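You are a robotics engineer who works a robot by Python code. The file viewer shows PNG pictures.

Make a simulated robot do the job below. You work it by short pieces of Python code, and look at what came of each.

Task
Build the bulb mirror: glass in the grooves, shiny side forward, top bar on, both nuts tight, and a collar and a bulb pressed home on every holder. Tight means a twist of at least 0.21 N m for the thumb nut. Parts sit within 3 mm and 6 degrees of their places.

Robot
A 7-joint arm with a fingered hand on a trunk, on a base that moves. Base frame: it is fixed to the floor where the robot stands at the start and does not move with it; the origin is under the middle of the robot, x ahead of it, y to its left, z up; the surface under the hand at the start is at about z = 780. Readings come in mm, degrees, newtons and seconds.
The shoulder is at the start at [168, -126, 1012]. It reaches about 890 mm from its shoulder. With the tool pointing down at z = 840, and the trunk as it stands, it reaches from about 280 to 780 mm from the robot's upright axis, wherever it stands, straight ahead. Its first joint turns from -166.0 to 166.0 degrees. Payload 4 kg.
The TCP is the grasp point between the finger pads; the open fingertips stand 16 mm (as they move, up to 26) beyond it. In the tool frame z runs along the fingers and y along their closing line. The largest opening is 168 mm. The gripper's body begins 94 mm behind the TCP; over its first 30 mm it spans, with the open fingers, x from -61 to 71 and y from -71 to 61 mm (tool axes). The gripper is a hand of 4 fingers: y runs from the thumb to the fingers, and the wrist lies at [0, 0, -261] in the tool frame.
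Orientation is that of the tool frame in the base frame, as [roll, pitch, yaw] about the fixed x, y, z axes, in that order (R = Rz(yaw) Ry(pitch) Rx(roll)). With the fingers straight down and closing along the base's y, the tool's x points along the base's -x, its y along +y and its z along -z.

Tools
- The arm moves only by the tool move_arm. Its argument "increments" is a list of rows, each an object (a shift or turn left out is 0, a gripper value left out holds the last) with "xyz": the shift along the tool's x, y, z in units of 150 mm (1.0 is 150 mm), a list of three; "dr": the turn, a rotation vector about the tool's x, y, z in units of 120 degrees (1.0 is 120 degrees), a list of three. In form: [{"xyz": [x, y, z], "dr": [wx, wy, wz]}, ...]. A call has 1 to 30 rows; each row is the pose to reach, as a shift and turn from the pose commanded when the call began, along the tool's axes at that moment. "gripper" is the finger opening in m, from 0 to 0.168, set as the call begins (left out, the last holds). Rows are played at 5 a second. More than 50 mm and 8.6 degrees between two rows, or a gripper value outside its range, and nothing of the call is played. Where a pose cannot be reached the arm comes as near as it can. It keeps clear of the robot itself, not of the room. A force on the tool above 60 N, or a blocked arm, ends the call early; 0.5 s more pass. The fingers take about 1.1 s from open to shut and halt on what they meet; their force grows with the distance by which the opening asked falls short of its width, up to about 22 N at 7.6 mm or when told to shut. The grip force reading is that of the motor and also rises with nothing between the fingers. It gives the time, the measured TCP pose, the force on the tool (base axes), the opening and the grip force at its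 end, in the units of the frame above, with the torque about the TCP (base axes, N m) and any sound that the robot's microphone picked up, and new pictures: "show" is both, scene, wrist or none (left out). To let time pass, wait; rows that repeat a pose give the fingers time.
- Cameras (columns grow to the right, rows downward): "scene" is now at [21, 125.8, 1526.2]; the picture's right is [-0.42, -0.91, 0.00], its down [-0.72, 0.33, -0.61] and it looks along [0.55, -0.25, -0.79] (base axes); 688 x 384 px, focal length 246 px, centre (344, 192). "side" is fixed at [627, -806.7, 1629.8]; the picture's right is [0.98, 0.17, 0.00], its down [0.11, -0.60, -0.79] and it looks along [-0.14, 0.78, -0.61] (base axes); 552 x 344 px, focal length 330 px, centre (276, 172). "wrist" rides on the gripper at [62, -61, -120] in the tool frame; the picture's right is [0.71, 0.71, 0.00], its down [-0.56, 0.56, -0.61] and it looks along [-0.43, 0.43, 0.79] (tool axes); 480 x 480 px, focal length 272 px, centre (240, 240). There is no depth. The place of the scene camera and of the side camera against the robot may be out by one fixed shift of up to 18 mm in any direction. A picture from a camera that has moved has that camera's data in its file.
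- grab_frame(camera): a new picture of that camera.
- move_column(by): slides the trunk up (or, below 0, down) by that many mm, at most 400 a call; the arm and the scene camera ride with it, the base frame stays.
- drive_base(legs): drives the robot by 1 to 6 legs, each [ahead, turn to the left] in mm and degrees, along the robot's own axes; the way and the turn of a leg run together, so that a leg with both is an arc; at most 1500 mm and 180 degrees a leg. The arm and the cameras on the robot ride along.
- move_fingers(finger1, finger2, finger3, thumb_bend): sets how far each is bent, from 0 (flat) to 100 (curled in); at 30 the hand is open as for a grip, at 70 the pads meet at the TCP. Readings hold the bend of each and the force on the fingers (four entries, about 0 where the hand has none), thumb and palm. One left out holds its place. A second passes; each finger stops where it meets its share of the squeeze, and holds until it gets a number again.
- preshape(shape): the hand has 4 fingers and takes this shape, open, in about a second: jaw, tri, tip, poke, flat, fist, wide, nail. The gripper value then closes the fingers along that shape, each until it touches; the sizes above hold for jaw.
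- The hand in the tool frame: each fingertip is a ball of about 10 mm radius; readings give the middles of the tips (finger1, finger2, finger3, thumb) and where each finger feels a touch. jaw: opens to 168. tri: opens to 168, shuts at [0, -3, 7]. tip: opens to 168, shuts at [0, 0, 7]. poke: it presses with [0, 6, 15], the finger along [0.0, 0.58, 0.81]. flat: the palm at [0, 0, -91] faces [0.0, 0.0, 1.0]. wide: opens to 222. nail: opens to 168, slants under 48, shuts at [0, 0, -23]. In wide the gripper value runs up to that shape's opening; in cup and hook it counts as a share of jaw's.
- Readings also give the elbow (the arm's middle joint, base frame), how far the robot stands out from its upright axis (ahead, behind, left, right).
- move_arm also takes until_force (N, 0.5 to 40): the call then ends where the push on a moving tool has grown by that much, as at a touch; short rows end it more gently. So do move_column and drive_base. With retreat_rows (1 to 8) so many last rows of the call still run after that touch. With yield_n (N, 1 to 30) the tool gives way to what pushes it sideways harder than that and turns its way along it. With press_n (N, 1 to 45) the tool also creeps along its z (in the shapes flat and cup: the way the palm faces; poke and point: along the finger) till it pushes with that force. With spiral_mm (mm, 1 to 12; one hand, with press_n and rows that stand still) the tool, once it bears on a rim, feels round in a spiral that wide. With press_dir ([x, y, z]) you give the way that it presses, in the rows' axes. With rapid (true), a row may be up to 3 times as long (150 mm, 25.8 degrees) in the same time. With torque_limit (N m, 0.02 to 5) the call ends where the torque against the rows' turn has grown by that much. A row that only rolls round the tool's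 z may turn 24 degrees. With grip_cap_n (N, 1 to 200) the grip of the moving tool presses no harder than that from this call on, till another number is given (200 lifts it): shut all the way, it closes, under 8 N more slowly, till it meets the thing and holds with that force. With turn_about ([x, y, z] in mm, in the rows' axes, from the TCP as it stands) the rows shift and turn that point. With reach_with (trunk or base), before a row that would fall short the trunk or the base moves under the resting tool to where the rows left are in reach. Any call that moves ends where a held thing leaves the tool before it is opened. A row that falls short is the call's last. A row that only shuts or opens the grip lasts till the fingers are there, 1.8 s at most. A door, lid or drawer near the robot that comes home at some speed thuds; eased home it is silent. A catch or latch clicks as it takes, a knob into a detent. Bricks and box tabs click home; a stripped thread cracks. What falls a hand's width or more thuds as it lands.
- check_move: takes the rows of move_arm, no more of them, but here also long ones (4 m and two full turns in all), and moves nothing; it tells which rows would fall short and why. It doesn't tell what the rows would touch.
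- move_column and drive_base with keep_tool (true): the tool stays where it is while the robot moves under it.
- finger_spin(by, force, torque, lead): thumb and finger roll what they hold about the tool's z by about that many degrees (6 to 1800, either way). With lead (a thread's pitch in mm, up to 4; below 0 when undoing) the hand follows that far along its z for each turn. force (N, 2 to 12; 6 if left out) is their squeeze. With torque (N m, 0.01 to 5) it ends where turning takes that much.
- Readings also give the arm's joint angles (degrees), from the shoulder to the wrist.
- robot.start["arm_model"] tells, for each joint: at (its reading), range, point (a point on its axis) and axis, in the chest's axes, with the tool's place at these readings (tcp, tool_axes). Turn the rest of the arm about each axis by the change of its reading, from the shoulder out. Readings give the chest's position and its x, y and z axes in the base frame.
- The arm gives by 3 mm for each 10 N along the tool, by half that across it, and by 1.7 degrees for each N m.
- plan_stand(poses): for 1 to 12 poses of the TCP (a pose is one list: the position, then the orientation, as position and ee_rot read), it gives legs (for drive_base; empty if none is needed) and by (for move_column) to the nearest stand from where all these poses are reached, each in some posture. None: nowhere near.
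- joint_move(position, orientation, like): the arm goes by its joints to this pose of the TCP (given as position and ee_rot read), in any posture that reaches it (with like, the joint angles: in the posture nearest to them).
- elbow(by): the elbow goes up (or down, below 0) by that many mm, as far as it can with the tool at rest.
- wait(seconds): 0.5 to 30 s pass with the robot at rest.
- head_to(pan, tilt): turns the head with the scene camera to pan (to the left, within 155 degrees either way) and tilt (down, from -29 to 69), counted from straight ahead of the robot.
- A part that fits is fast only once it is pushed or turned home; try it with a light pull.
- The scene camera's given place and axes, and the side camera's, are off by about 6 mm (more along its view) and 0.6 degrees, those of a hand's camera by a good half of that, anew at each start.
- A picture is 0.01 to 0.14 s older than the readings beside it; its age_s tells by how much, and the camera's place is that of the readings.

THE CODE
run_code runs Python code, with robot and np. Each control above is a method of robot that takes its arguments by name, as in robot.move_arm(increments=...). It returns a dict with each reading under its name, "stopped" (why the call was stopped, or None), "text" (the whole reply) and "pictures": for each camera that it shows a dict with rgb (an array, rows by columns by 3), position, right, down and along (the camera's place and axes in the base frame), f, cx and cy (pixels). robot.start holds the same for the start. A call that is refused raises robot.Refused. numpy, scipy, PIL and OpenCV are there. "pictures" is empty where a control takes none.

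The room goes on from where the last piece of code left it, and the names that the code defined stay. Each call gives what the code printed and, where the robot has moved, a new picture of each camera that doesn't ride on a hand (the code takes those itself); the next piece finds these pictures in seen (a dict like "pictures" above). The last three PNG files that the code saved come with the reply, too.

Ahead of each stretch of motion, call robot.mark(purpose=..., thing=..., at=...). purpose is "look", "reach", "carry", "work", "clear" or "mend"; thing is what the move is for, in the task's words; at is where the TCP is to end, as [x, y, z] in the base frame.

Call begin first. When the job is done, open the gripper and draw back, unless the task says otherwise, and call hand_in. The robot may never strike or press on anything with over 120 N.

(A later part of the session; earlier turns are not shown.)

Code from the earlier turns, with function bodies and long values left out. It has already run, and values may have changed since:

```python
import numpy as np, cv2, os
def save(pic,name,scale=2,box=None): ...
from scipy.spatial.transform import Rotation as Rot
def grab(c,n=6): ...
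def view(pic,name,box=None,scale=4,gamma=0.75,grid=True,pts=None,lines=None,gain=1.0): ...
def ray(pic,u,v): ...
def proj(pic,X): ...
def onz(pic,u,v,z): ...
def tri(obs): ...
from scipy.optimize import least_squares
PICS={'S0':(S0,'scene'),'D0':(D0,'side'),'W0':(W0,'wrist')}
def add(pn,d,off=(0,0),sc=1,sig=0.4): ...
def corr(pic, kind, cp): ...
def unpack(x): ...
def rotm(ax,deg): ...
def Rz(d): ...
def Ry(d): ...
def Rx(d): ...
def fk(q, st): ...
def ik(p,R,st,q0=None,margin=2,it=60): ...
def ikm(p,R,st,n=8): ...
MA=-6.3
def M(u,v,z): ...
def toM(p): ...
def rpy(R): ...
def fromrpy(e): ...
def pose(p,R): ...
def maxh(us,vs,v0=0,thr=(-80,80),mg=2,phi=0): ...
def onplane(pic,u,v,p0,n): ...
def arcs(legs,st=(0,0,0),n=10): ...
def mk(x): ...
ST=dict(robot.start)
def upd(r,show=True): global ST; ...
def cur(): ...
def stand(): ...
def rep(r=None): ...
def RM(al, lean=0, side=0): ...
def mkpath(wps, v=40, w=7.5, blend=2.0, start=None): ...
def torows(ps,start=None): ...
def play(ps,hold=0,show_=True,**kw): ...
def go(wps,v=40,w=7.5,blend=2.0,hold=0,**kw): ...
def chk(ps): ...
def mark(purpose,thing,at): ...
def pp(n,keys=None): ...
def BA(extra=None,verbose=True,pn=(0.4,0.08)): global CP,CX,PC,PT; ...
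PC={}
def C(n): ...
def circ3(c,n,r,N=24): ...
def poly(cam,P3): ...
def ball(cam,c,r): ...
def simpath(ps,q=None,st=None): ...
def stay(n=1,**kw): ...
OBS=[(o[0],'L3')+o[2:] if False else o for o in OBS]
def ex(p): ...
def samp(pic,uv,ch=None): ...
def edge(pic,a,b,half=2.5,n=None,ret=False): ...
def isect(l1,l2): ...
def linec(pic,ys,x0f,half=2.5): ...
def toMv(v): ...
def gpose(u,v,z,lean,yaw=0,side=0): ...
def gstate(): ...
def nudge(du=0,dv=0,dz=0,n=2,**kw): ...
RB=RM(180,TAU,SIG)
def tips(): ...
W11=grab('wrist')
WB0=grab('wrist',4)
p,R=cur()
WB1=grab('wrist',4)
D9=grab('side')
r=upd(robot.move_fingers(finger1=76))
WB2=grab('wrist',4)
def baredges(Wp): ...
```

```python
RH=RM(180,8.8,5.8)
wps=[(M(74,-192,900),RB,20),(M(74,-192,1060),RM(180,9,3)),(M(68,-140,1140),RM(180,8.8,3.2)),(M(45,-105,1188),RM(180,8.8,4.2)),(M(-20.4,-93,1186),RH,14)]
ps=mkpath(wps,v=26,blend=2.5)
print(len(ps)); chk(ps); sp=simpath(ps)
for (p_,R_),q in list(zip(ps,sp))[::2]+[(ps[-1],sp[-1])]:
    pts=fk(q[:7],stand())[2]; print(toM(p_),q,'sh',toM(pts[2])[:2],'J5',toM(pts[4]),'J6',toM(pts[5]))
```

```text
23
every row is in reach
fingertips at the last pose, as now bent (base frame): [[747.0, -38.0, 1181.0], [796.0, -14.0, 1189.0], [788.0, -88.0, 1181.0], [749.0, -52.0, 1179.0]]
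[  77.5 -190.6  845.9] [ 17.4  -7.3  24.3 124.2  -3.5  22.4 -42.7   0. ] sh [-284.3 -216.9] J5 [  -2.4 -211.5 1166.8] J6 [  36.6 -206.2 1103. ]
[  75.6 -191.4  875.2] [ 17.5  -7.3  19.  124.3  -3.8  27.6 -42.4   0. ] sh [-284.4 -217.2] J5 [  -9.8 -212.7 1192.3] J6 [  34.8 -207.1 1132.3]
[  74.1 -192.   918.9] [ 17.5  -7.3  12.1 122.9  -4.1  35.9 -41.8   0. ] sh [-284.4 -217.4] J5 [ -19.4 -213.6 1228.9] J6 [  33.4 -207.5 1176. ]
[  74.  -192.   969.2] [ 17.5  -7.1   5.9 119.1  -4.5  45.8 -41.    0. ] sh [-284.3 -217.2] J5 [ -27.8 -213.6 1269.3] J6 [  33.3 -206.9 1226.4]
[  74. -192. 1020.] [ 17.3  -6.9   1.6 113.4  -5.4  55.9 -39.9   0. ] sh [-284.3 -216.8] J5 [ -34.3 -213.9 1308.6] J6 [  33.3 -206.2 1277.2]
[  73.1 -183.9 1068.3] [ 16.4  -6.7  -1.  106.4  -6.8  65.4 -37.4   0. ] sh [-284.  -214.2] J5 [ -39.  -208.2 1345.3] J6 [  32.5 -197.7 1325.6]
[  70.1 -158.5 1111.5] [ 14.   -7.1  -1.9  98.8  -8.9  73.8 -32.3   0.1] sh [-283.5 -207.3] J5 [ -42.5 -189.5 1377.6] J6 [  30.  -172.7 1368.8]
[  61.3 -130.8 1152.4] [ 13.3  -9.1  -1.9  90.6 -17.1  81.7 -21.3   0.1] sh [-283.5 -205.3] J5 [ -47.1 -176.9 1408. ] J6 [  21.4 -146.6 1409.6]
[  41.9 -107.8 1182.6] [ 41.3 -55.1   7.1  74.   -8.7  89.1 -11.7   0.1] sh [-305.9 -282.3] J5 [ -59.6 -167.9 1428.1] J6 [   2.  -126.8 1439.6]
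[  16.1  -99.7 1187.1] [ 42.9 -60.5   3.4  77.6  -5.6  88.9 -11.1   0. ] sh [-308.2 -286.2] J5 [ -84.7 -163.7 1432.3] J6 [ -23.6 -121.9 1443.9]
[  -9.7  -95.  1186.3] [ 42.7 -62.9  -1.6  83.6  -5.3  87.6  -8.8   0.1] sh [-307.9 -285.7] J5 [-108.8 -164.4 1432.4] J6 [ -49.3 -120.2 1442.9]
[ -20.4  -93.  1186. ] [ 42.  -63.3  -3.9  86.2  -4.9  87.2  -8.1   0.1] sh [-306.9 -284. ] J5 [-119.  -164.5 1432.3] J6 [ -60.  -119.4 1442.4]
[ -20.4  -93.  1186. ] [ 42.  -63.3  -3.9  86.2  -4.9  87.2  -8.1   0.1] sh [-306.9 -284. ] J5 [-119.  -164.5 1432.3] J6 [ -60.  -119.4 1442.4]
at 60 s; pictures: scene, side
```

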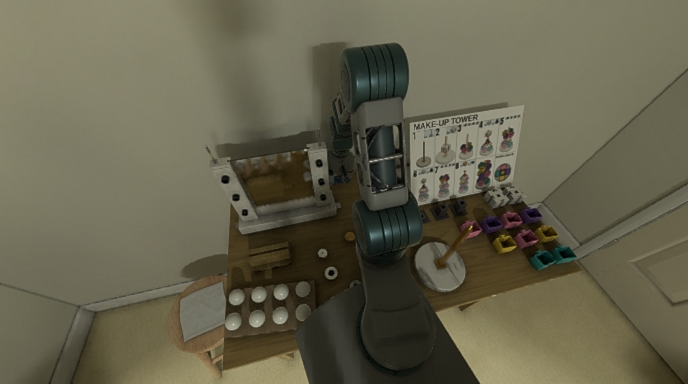

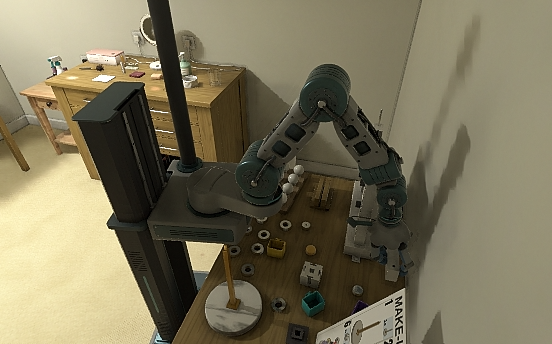

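```python
r=play(ps,hold=2); print(r['fingertips'])
def shots(tag,n=6):
    out=[]
    for c,k in (('wrist','W'),('scene','S'),('side','D')):
        g=grab(c,n); PICS[k+tag]=(g,c); out.append(g)
    return out
Wa,Sa,Da=shots('12')
view(Wa,'a.png',(60,60,480,330),3,gain=1.3,pts=pp('W12'))
view(Sa,'b.png',(185,90,345,190),8,gain=1.2)
view(Da,'c.png',(345,70,415,190),10,gain=1.2)
```

```text
t 66.1 M [ -19.1  -94.7 1185.1] rpy [169.2, 1.7, 129.1] F [0.5, -0.1, -2.6] T [-0.2, 0.08, 0.01] w 0.1 gf 17.4 stop None
   q [59.6, -88.1, 7.4, 73.8, 19.1, 87.8, -25.2] chest [256.3, -108.9, 1107.9] ff [0.1, 6.4, 7.8, 0.0, 20.2, 0.1]
   extra {'mean force': [0.07, -0.46, -2.57], 'touch': [None, [5.1, 48.3, 5.8], [-48.5, -5.1, 7.4], [-1.8, -4.2, 6.1]], "joints allow a turn about the tool's z of": [270.0, -180.0]}
[[11.4, 0.2, 5.6], [-0.4, 53.0, 7.3], [-53.3, -1.0, 7.3], [0.2, -7.9, 5.4]]
at 66 s; pictures: scene, side, a.png, b.png, c.png
```

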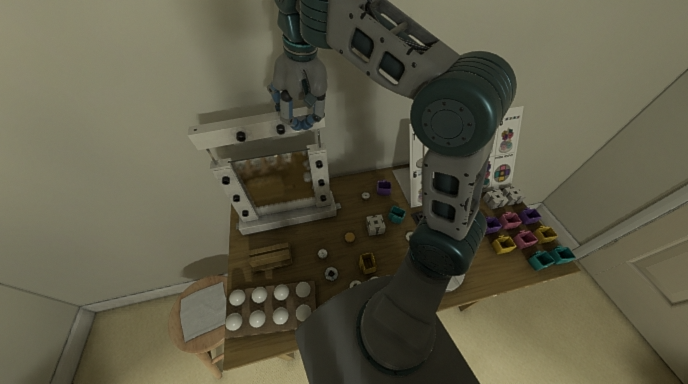

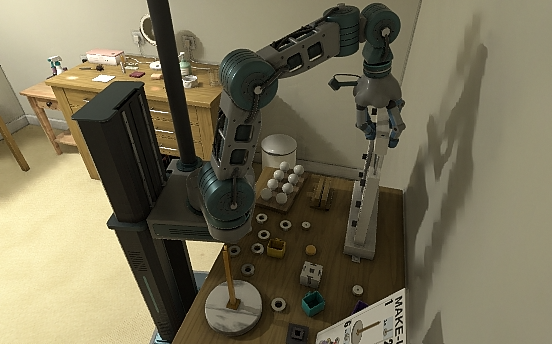

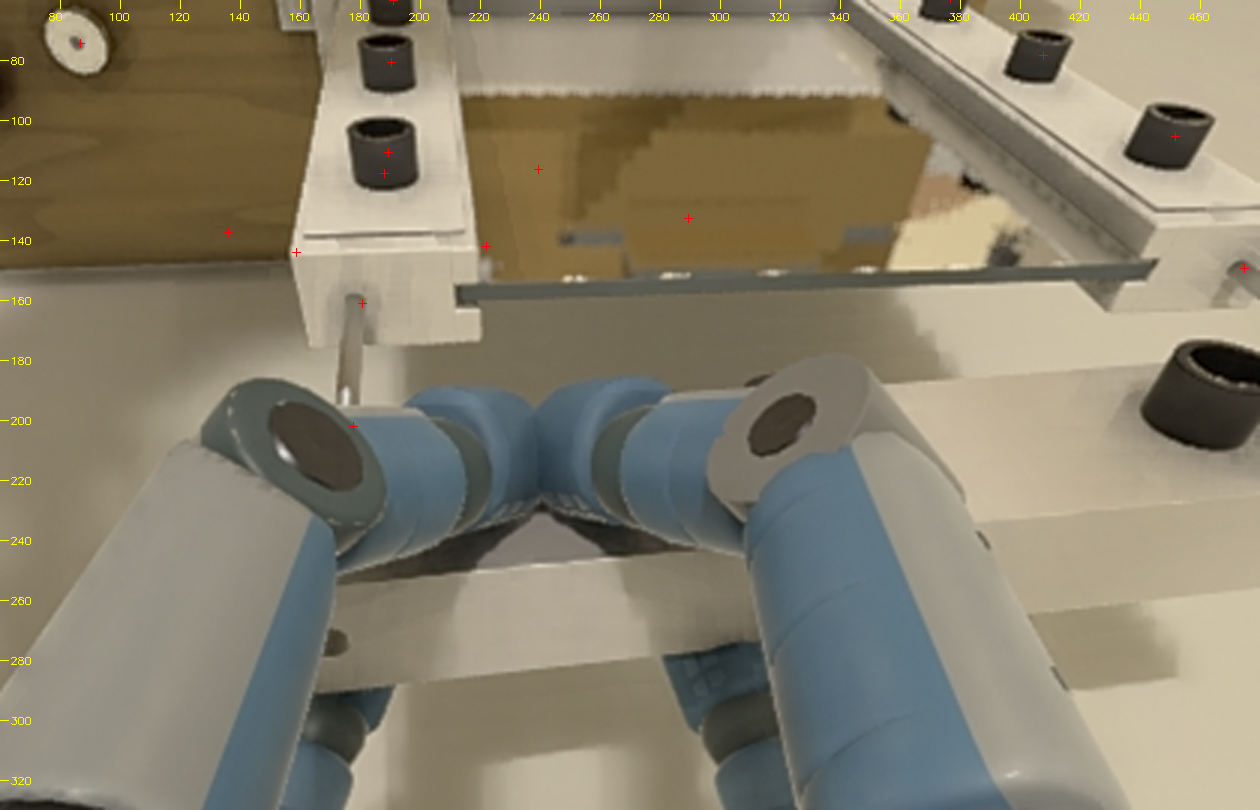

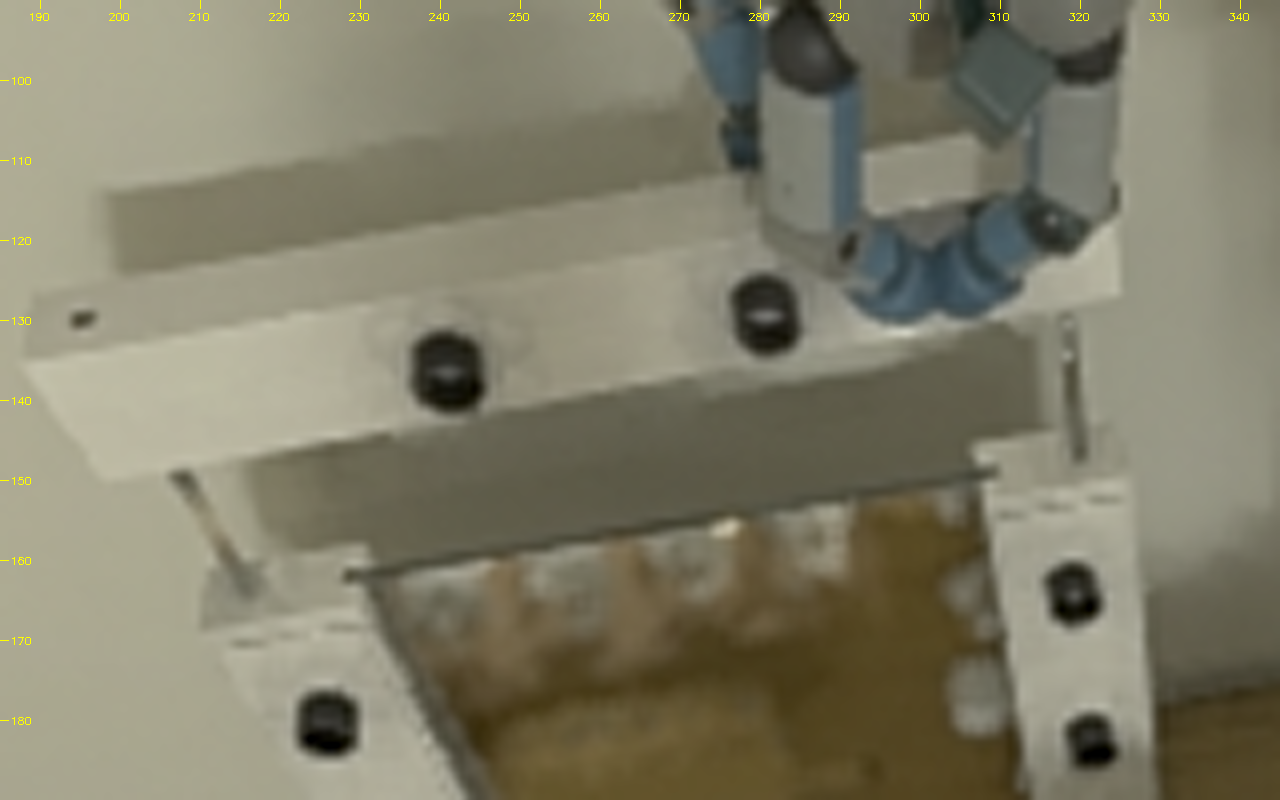

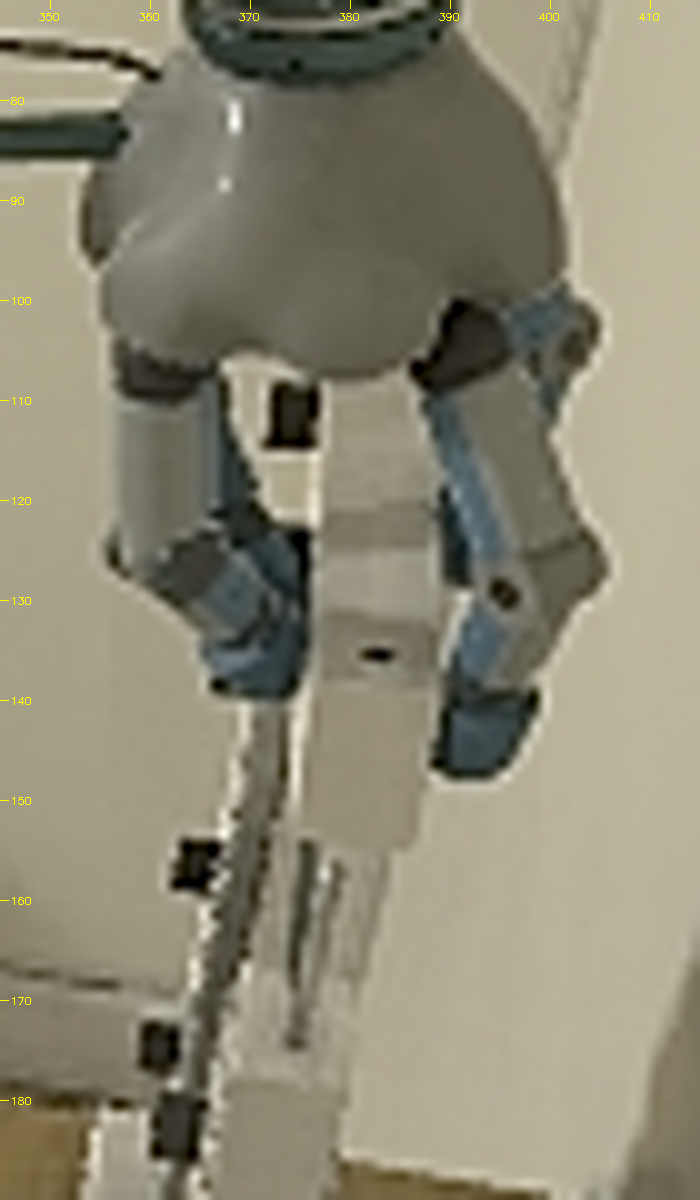

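```python
def blob(pic,uv,r=6,thr=None,dark=True):
    u,v=uv; a=np.asarray(pic['rgb'],float).mean(2); x0=int(u-r-1);y0=int(v-r-1);x0=max(x0,0);y0=max(y0,0)
    sub=a[y0:y0+2*int(r)+4,x0:x0+2*int(r)+4]; k=8
    up=cv2.resize(sub,None,fx=k,fy=k,interpolation=cv2.INTER_CUBIC)
    yy,xx=np.mgrid[:up.shape[0],:up.shape[1]]; xx=(xx+.5)/k+x0; yy=(yy+.5)/k+y0; m=(xx-u)**2+(yy-v)**2<r*r
    if not dark: up=-up
    t=thr if thr is not None else (np.percentile(up[m],3)+np.percentile(up[m],85))/2
    from scipy.ndimage import label,binary_fill_holes
    b=binary_fill_holes((up<t)&m); lb,n=label(b); b=lb==(np.bincount(lb.ravel())[1:].argmax()+1)
    hull=cv2.convexHull(np.argwhere(b)[:,::-1].astype(np.int32)); hb=np.zeros(b.shape,np.uint8); cv2.fillConvexPoly(hb,hull,1); b=hb>0
    return np.array([xx[b].mean(),yy[b].mean()])
def addb(pn,names,rmm=17,sig=0.35):
    c=C(pn); pic=PICS[pn][0]
    for k in names:
        uv=proj(c,PT[k]); rr=rmm*c['f']/((PT[k]-c['position'])@c['along'])
        b=blob(pic,uv,rr+1); b=blob(pic,b,rr); OBS.append((pn,k,b[0],b[1],sig)); print(pn,k,b-uv)
addb('W12',['R1','R2','L1','L2']); addb('S12',['R1','R2','R3','L1','L2','L3'])
add('W12',dict(pRof=(291,254),pRif=(477,249),sRb=(353,303),nB=(77,42)),(60,60),3,0.6)
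add('S12',dict(sRb=(1081,456),sLb=(246,584),sR=(1066,318)),(185,90),8,0.5)
add('D12',dict(sRb=(295,1043),sR=(338,868)),(345,70),10,0.5)
PN=(0.8,0.1); BA(ex,pn=PN)
for k in ['sL','sR','sLb','sRb','pRof','pLof','hL','hR','TL','TR','fbB']: print(k,toM(PT[k]))
print('cam shift',toMv(C('W12')['position']-corr(Wa,'wrist',CP)['position']))
```

```text
W12 R1 [-1.3  0.6]
W12 R2 [-1.2  0.2]
W12 L1 [-2.3  0.5]
W12 L2 [-2.   0.3]
S12 R1 [-0.1  0.2]
S12 R2 [0.  0.5]
S12 R3 [-0.   0.1]
S12 L1 [0.1 0.2]
S12 L2 [0.1 0.2]
S12 L3 [0.2 0.2]
{'scene': (array([-1.04, -0.86, -2.7 ]), array([ 0.23, -0.16,  0.14])), 'side': (array([-0.17,  3.23,  3.69]), array([-0.15,  0.19,  0.02])), 'wrist': (array([ 0.3 ,  0.4 , -1.75]), array([-0.12,  0.33,  0.03])), 'shift': array([ 1.19,  2.01, -8.55])}
rms 0.3639225434076822
sL [  -3.2  137.  1138.8]
sR [  -2.8 -133.4 1138.8]
sLb [  -3.2  137.1 1083.8]
sRb [  -2.9 -133.5 1083.8]
pRof [ -18.  -147.9 1083.7]
pLof [ -18.   151.1 1083.8]
hL [ 99.4  38.8 826.4]
hR [  99.8 -231.4  826.4]
TL [ 77.6 -50.5 803.8]
TR [  77.4 -140.7  803.8]
fbB [ -42.3 -161.8  783.2]
cam shift [-0.5  0.9  0.3]
at 66 s; pictures: none, as the robot has not moved
```

```python
BH=43.5
def barT(x): return M(x[0],x[1],x[2]),Rz(MA)@Rz(x[5])@Rx(x[3])@Ry(x[4])
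def barP(x,l): o,R=barT(x); return o+R@np.array(l,float)
BL=dict(hL=(0,135.1,BH),hR=(0,-135.1,BH),TL=(-22.5,45,BH-22.3),TR=(-22.5,-45,BH-22.3))
def fitbar(x0,pts,lns,prior=None):
    def f(x):
        r=[]
        for c,l,uv,sg in pts: r+=list((proj(c,barP(x,BL[l] if isinstance(l,str) else l))-uv)/sg)
        for c,l0,l1,e,sg in lns:
            a=proj(c,barP(x,l0));b=proj(c,barP(x,l1));t=(b-a)/np.linalg.norm(b-a);n=np.array([-t[1],t[0]])
            r+=[(q-a)@n/sg for q in e]
        if prior is not None: r+=list((x-prior[0])/prior[1])
        return np.array(r)
    s_=least_squares(f,x0,loss='soft_l1',f_scale=1.5)
    with np.printoptions(precision=2): print('bar',s_.x,'sd',np.sqrt(np.diag(np.linalg.inv(s_.jac.T@s_.jac))))
    print('res',f(s_.x))
    print('hole bottoms',toM(barP(s_.x,(0,-135.1,0))),toM(barP(s_.x,(0,135.1,0))))
    return s_.x
def barlines(c,x):
    L=[]
    for a in (-15,15):
        for z in (0,BH): L.append((proj(c,barP(x,(a,-150,z))),proj(c,barP(x,(a,150,z)))))
        for y in (-150,150): L.append((proj(c,barP(x,(a,y,0))),proj(c,barP(x,(a,y,BH)))))
    for y in (-150,150):
        for z in (0,BH): L.append((proj(c,barP(x,(-15,y,z))),proj(c,barP(x,(15,y,z)))))
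    return L
cw,cs,cd=C('W12'),C('S12'),C('D12')
A=lambda *a:np.array(a,float)
pts=[(cs,'hL',blob(Sa,(195.3,129.9),2.5),.3),(cs,'TL',blob(Sa,(241,136.4),7),.3),(cs,'TR',blob(Sa,(280.7,129.3),7),.3),
     (cd,'hR',blob(Da,(382.8,135.4),2.6),.3),(cd,'TL',blob(Da,(374.3,111.5),4.5),.4),(cw,'hR',A(169.2,274.2),1.0)]
lns=[(cw,(-15,-150,BH),(-15,150,BH),edge(Wa,(180,254.3),(212,250.8),2)+edge(Wa,(268,245.8),(303,242.3),2)+edge(Wa,(390,233.3),(475,225.2),2),.4),
     (cw,(15,-150,BH),(15,150,BH),edge(Wa,(195,288.3),(278,279),2)+edge(Wa,(410,264),(475,256.7),2),.3),
     (cw,(-15,-150,0),(-15,150,0),edge(Wa,(360,187.3),(445,180.5),2),.4),
     (cs,(-15,-150,0),(-15,150,0),edge(Sa,(217,146.3),(290,133.7),2),.3),
     (cs,(15,-150,BH),(15,150,BH),edge(Sa,(202,123.7),(272,112.5),2),.3),
     (cd,(15,-150,0),(15,-150,BH),edge(Da,(388,140),(386.5,153),1.5),.4),
     (cd,(-15,-150,0),(-15,-150,BH),edge(Da,(376.3,141),(375.2,152),1.5),.4),
     (cs,(-15,-150,0),(-15,-150,BH),edge(Sa,(324.8,120),(325,126),1.5),.4),
     (cs,(-15,150,0),(-15,150,BH),edge(Sa,(189.5,137),(197,148.5),1.5),.4)]
xb=fitbar(A(-3,2,1150,-2,0,0),pts,lns)
view(Wa,'a.png',(60,60,480,330),3,gain=1.3,lines=barlines(cw,xb))
view(Sa,'b.png',(185,90,345,190),8,gain=1.2,lines=barlines(cs,xb))
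view(Da,'c.png',(345,70,415,190),10,gain=1.2,lines=barlines(cd,xb))
```

```text
bar [  -4.83    0.27 1154.55   -1.58   -1.55    0.73] sd [0.38 0.28 0.3  0.15 0.27 0.18]
res [-0.1 -0.7 -0.7  0.1 -0.2  0.3 -0.1  0.7 -0.3  0.4 -0.8  0.3  0.3 -0.8 -0.4 -0.5  0.2  1.   0.2  0.3  0.4  0.2 -0.4 -0.2 -1.6 -1.2 -0.1 -0.2  0.1  0.7  1.1
 -0.7  0.3 -0.2  0.   0.4]
hole bottoms [  -3.1 -134.8 1158.3] [  -6.6  135.3 1150.8]
at 66 s; pictures: a.png, b.png, c.png
```

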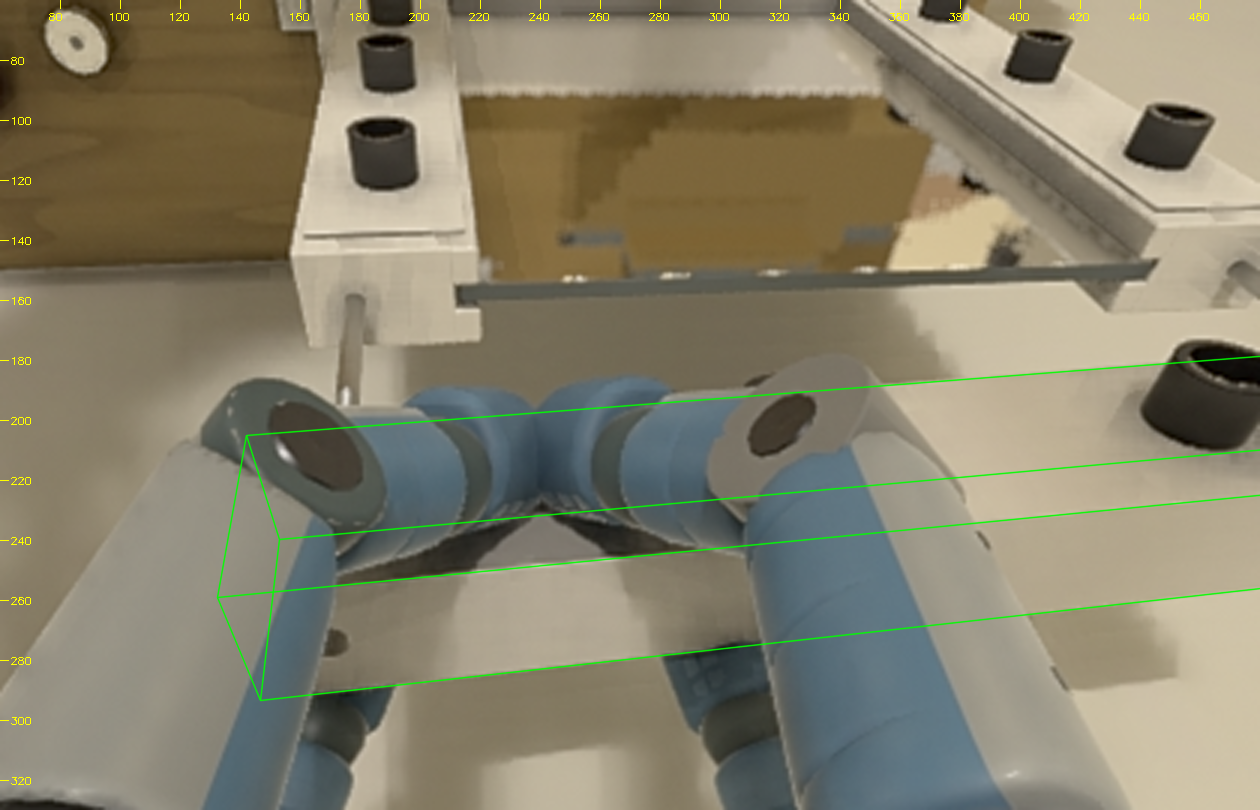

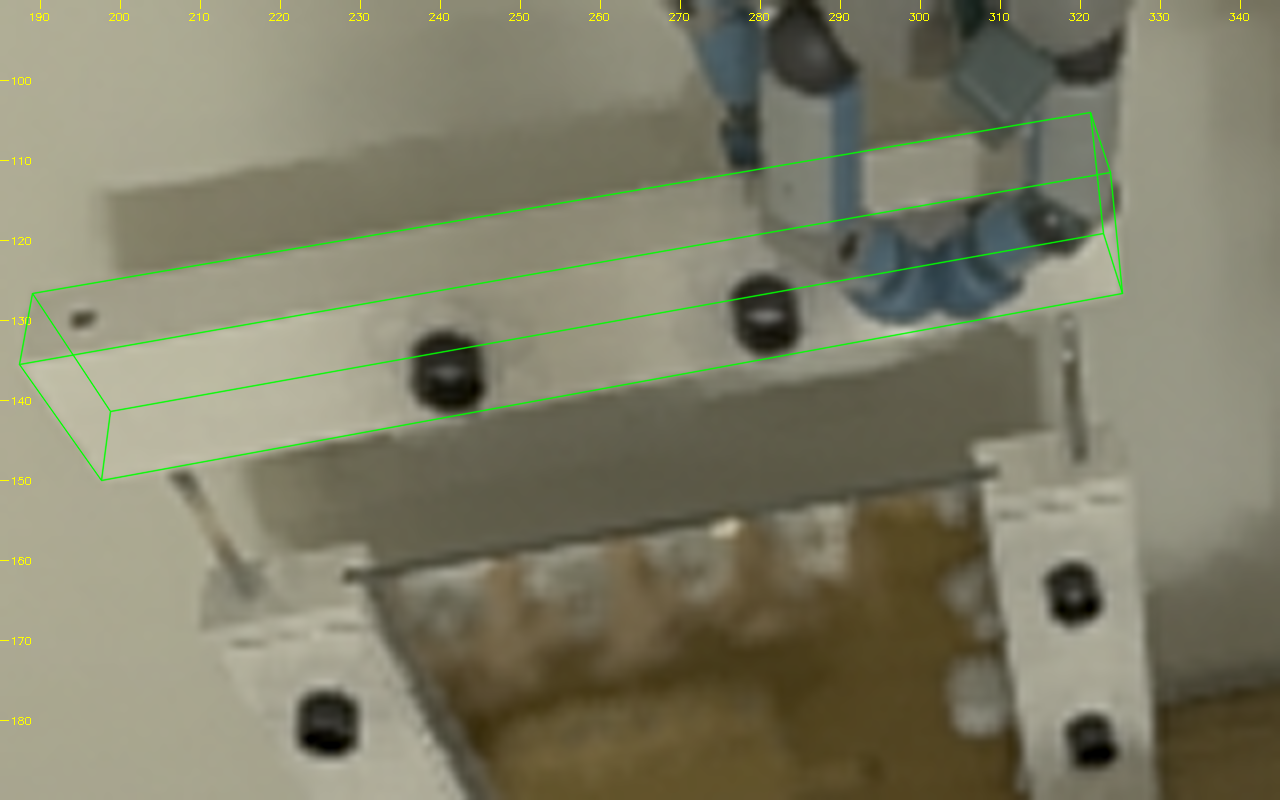

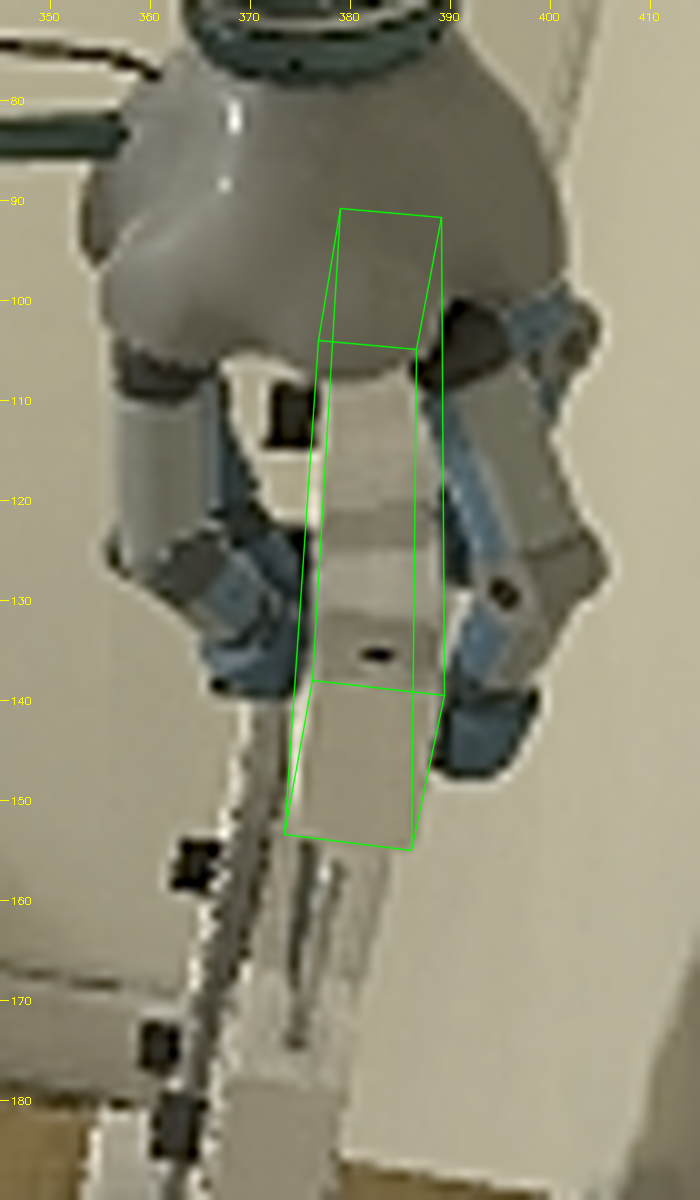

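```python
def rigid(dp=(0,0,0),rot=(0,0,0),about=None,frm=None):
    # move of the held thing in mirror axes; rot = degrees about u,v,z
    p,R=frm or cur(); Q=Rz(MA)@Rot.from_rotvec(np.radians(rot)).as_matrix()@Rz(MA).T; c=p if about is None else about
    return c+Q@(p-c)+Rz(MA)@np.array(dp,float),Q@R
def camfix(pn,names,extra=()):
    # small pose correction of one picture from known holders
    pic,kind=PICS[pn]; c=corr(pic,kind,CP); ob=[]
    for k in names:
        uv=proj(c,PT[k]); rr=17*c['f']/((PT[k]-c['position'])@c['along'])
        if not(rr<uv[0]<2*c['cx']-rr and rr<uv[1]<2*c['cy']-rr): continue
        b=blob(pic,uv,rr+1); b=blob(pic,b,rr); ob.append((PT[k],b))
    def mk(x):
        q=dict(c); q['position']=c['position']+x[:3]; Q=Rot.from_rotvec(np.radians(x[3:])).as_matrix()
        for a in ('right','down','along'): q[a]=Q@c[a]
        return q
    s_=least_squares(lambda x:np.r_[np.ravel([(proj(mk(x),X)-b)/0.3 for X,b in ob]),x[:3]/0.9,x[3:]/0.1],np.zeros(6),loss='soft_l1',f_scale=2)
    with np.printoptions(precision=2): print(pn,'fix',toMv(s_.x[:3]),s_.x[3:],'rms',np.sqrt(np.mean(s_.fun**2)),len(ob))
    PC[pn]=mk(s_.x); return PC[pn]
def measbar(tag,x0,show=True):
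    Wa,Sa,Da=shots(tag,4)
    cw=camfix('W'+tag,['R1','R2','L1','L2']); cs=camfix('S'+tag,['R1','R2','R3','L1','L2','L3']); cd=C('D12')
    x=x0
    for it in range(2):
        pr=lambda c,l:proj(c,barP(x,BL[l] if isinstance(l,str) else l))
        def eg(pic,c,l0,l1,h=2.5): return edge(pic,pr(c,l0),pr(c,l1),h)
        pts=[(cs,'hL',blob(Sa,pr(cs,'hL'),2.8),.3),(cs,'TL',blob(Sa,pr(cs,'TL'),7),.3),(cs,'TR',blob(Sa,pr(cs,'TR'),7),.3),(cd,'hR',blob(Da,pr(cd,'hR'),2.8),.3),(cd,'TL',blob(Da,pr(cd,'TL'),4.5),.4)]
        lns=[(cw,(15,-150,BH),(15,150,BH),eg(Wa,cw,(15,-118,BH),(15,-70,BH),3)+eg(Wa,cw,(15,10,BH),(15,45,BH),4),.3),
             (cw,(-15,-150,BH),(-15,150,BH),eg(Wa,cw,(-15,-124,BH),(-15,-108,BH),3)+eg(Wa,cw,(-15,-80,BH),(-15,-62,BH),3)+eg(Wa,cw,(-15,-14,BH),(-15,28,BH),4),.4),
             (cw,(-15,-150,0),(-15,150,0),eg(Wa,cw,(-15,-12,0),(-15,35,0),3),.4),
             (cs,(-15,-150,0),(-15,150,0),eg(Sa,cs,(-15,90,0),(-15,-60,0),1.5),.3),
             (cs,(15,-150,BH),(15,150,BH),eg(Sa,cs,(15,115,BH),(15,-30,BH),1.5),.4),
             (cd,(15,-150,0),(15,-150,BH),eg(Da,cd,(15,-150,4),(15,-150,40),1.5),.4),
             (cs,(-15,-150,0),(-15,-150,BH),eg(Sa,cs,(-15,-150,3),(-15,-150,20),1.5),.4),
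             (cs,(-15,150,0),(-15,150,BH),eg(Sa,cs,(-15,150,4),(-15,150,40),1.5),.4)]
        x=fitbar(x,pts,lns)
    if show:
        view(Wa,'a.png',(100,100,480,330),3,gain=1.3,lines=barlines(cw,x))
        view(Sa,'b.png',(185,100,345,190),8,gain=1.2)
        view(Da,'c.png',(345,90,415,200),10,gain=1.2)
    return x
mark('work','top bar',M(-20,-93,1115))
hRb=barP(xb,(0,-135.1,0))
r=go([rigid((0.3,1.5,-7),(0,0,-0.65),hRb)+(4,)],blend=1,hold=2)
xb=measbar('13',xb+A(1.8,1.5,-7,0,0,-0.65))
```

```text
t 67.9 M [ -16.1  -94.1 1180.2] rpy [169.5, 2.0, 128.2] F [-0.2, 0.5, -2.6] T [-0.2, 0.05, -0.01] w 0.1 gf 17.2 stop None
   q [60.2, -89.2, 8.5, 73.8, 21.5, 86.9, -26.0] chest [256.0, -108.9, 1108.1] ff [0.0, 6.6, 7.9, 0.0, 20.2, 0.0]
   extra {'mean force': [-0.07, -0.03, -1.98], 'touch': [None, [5.3, 47.9, 5.9], [-48.5, -4.3, 7.3], [-0.4, -4.5, 7.2]], "joints allow a turn about the tool's z of": [250.0, -210.0]}
W13 fix [-0.14  0.2  -0.43] [ 0.01 -0.02 -0.01] rms 0.2590513057159859 4
S13 fix [0.12 0.01 0.22] [-0.01 -0.03  0.02] rms 0.2338459003980305 6
bar [  -0.46    0.63 1147.58   -1.7    -1.83    0.04] sd [0.44 0.32 0.34 0.17 0.31 0.21]
res [-0.3 -0.6 -0.1  0.2  0.1  0.3 -0.6  0.  -1.   0.5  0.7  0.5  0.6 -0.3 -0.5 -0.6 -0.1 -1.2  1.   1.1 -1.  -0.3 -1.6 -1.5 -0.1 -0.2  0.8 -0.   0.1 -0.7  0.5
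 -0.3]
hole bottoms [  -0.4 -134.4 1151.6] [  -0.5  135.7 1143.6]
bar [  -0.46    0.67 1147.5    -1.74   -1.55    0.04] sd [0.44 0.32 0.34 0.17 0.28 0.2 ]
res [-0.2 -0.5 -0.2  0.1  0.   0.2 -0.3  0.  -1.2  0.   0.5  0.2  0.5  0.2  0.1 -1.  -0.8  0.4  0.3  0.5 -0.9 -0.2 -1.5 -1.6 -0.  -0.2  0.9 -0.3 -0.  -0.6  0.
 -0. ]
hole bottoms [  -0.4 -134.4 1151.6] [  -0.5  135.7 1143.4]
at 68 s; pictures: scene, side, a.png, b.png, c.png
```

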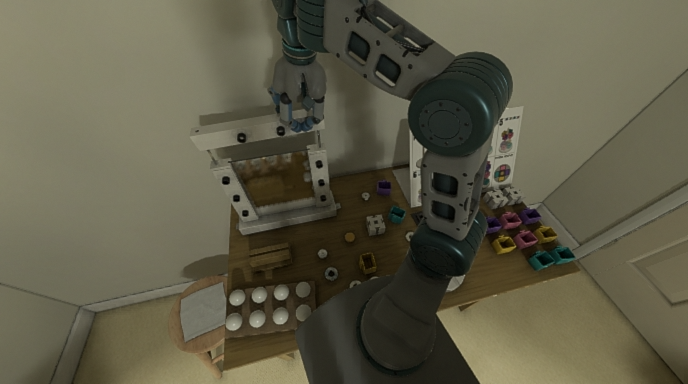

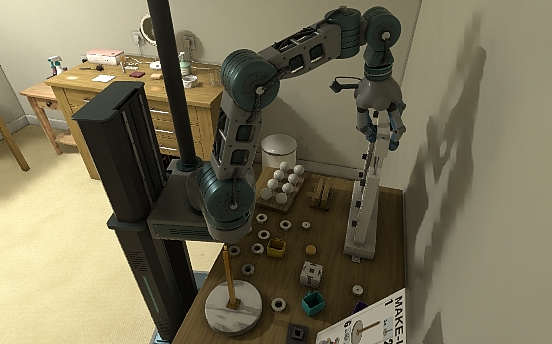

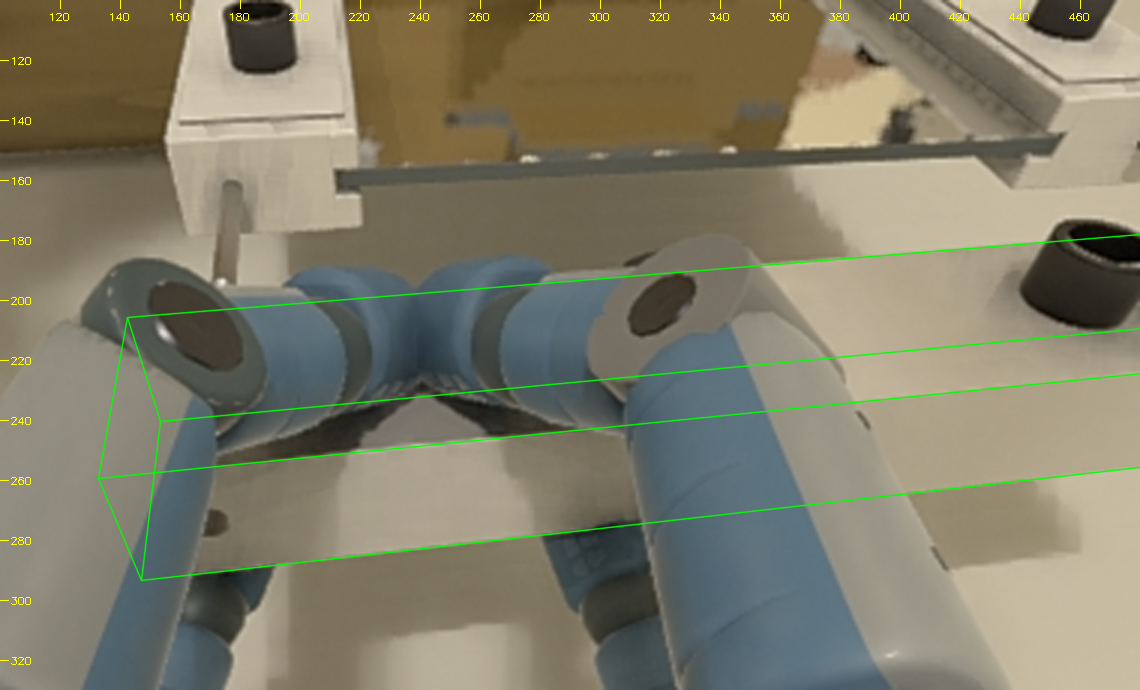

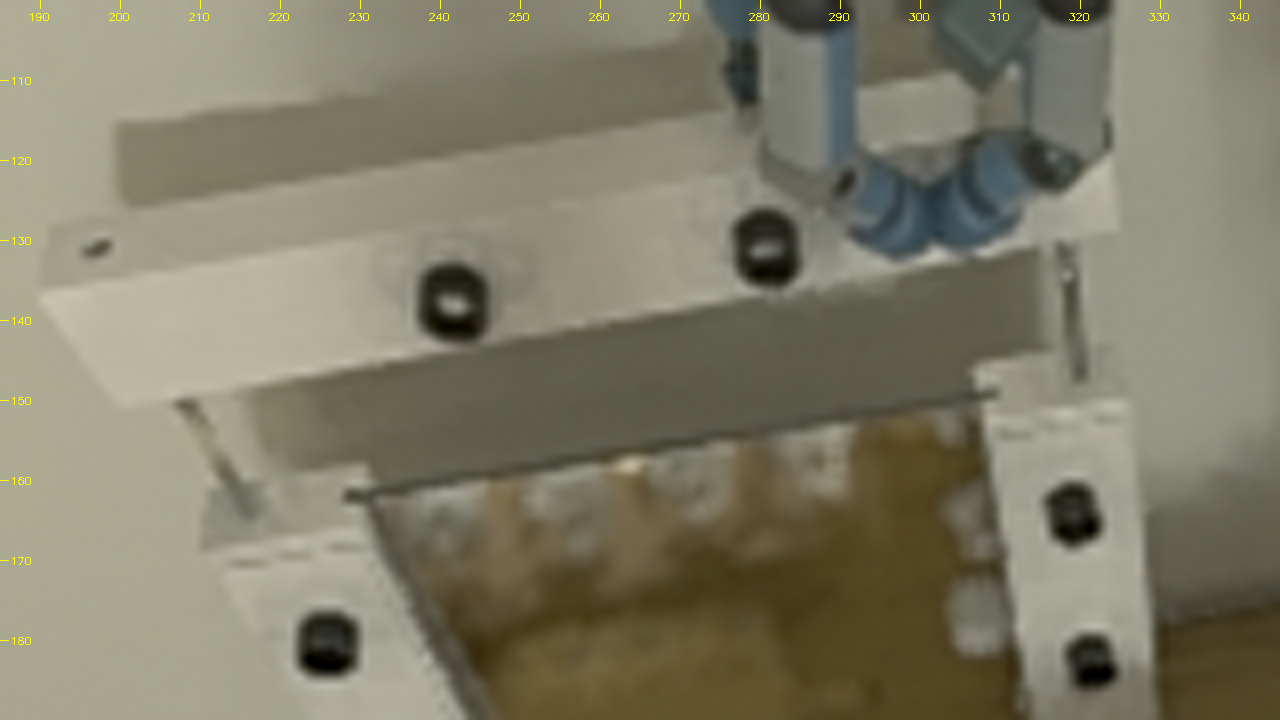

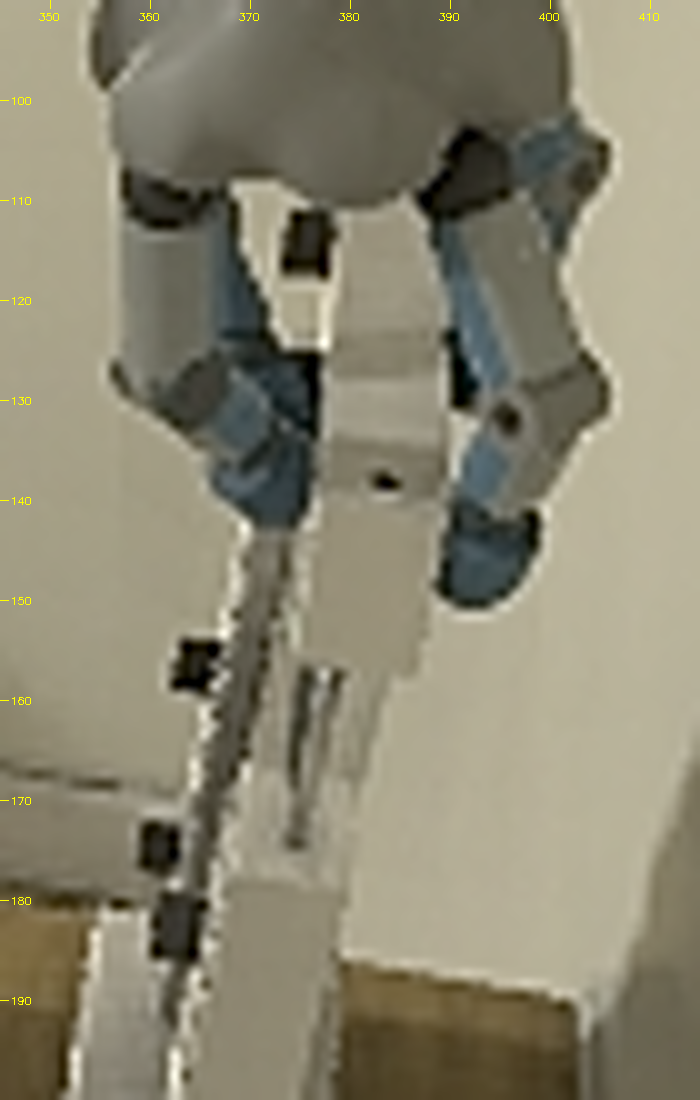

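```python
r=play([rigid((-1.6,0.7,-0.5)),rigid((-2.2,1.0,-2.5)),rigid((-2.2,1.0,-5)),rigid((-2.2,1.0,-7.5))],hold=2,until_force=2.5)
xb=measbar('14',xb+A(-2.2,1,-7,0,0,0))
```

```text
t 69.3 M [ -21.4  -94.1 1171.2] rpy [169.6, 2.0, 128.2] F [-0.4, 0.5, -1.9] T [-0.26, 0.06, 0.03] w 0.1 gf 17.7 stop None
   q [64.6, -91.7, 9.8, 73.8, 10.5, 85.7, -17.0] chest [256.3, -108.6, 1108.1] ff [0.0, 6.6, 8.2, 0.1, 20.4, 0.0]
   extra {'mean force': [0.4, 0.36, -2.19], 'touch': [None, [5.0, 47.9, 5.9], [-47.6, -5.5, 7.3], [-0.9, -3.6, 6.5]], "joints allow a turn about the tool's z of": [250.0, -160.0]}
W14 fix [ 1.07  0.17 -0.1 ] [ 0.   -0.07 -0.01] rms 0.41113240402674 4
S14 fix [ 0.1  -0.04  0.18] [-0.01 -0.02  0.01] rms 0.22943192232331136 6
bar [  -3.27    0.72 1138.95   -2.16   -1.64    0.13] sd [0.46 0.34 0.35 0.17 0.3  0.21]
res [ 0.2 -0.9 -0.8 -0.2 -0.2 -1.8  0.1  0.1 -2.   1.4  0.3  0.4  0.5 -0.1  0.2 -1.9 -1.2  2.4  0.6  0.3 -0.8  0.  -1.3 -1.4 -0.2 -0.1  0.7  0.2 -0.6 -0.1  0.7
 -0.1]
hole bottoms [  -3.  -134.3 1144. ] [  -3.6  135.7 1133.9]
bar [  -3.23    0.68 1138.92   -2.16   -1.66    0.12] sd [0.44 0.34 0.34 0.17 0.3  0.21]
res [ 0.2 -0.9 -0.6 -0.1 -0.3 -3.2  0.   0.2 -1.1  0.6  0.3  0.4  0.6 -0.1  0.1 -1.5 -1.   1.9  0.7  0.3 -0.9 -0.  -1.2 -1.5 -0.1 -0.1  0.6  0.3 -0.7 -0.1  0.8
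 -0.1]
hole bottoms [  -2.9 -134.3 1144. ] [  -3.5  135.7 1133.8]
at 69 s; pictures: scene, side, a.png, b.png, c.png
```

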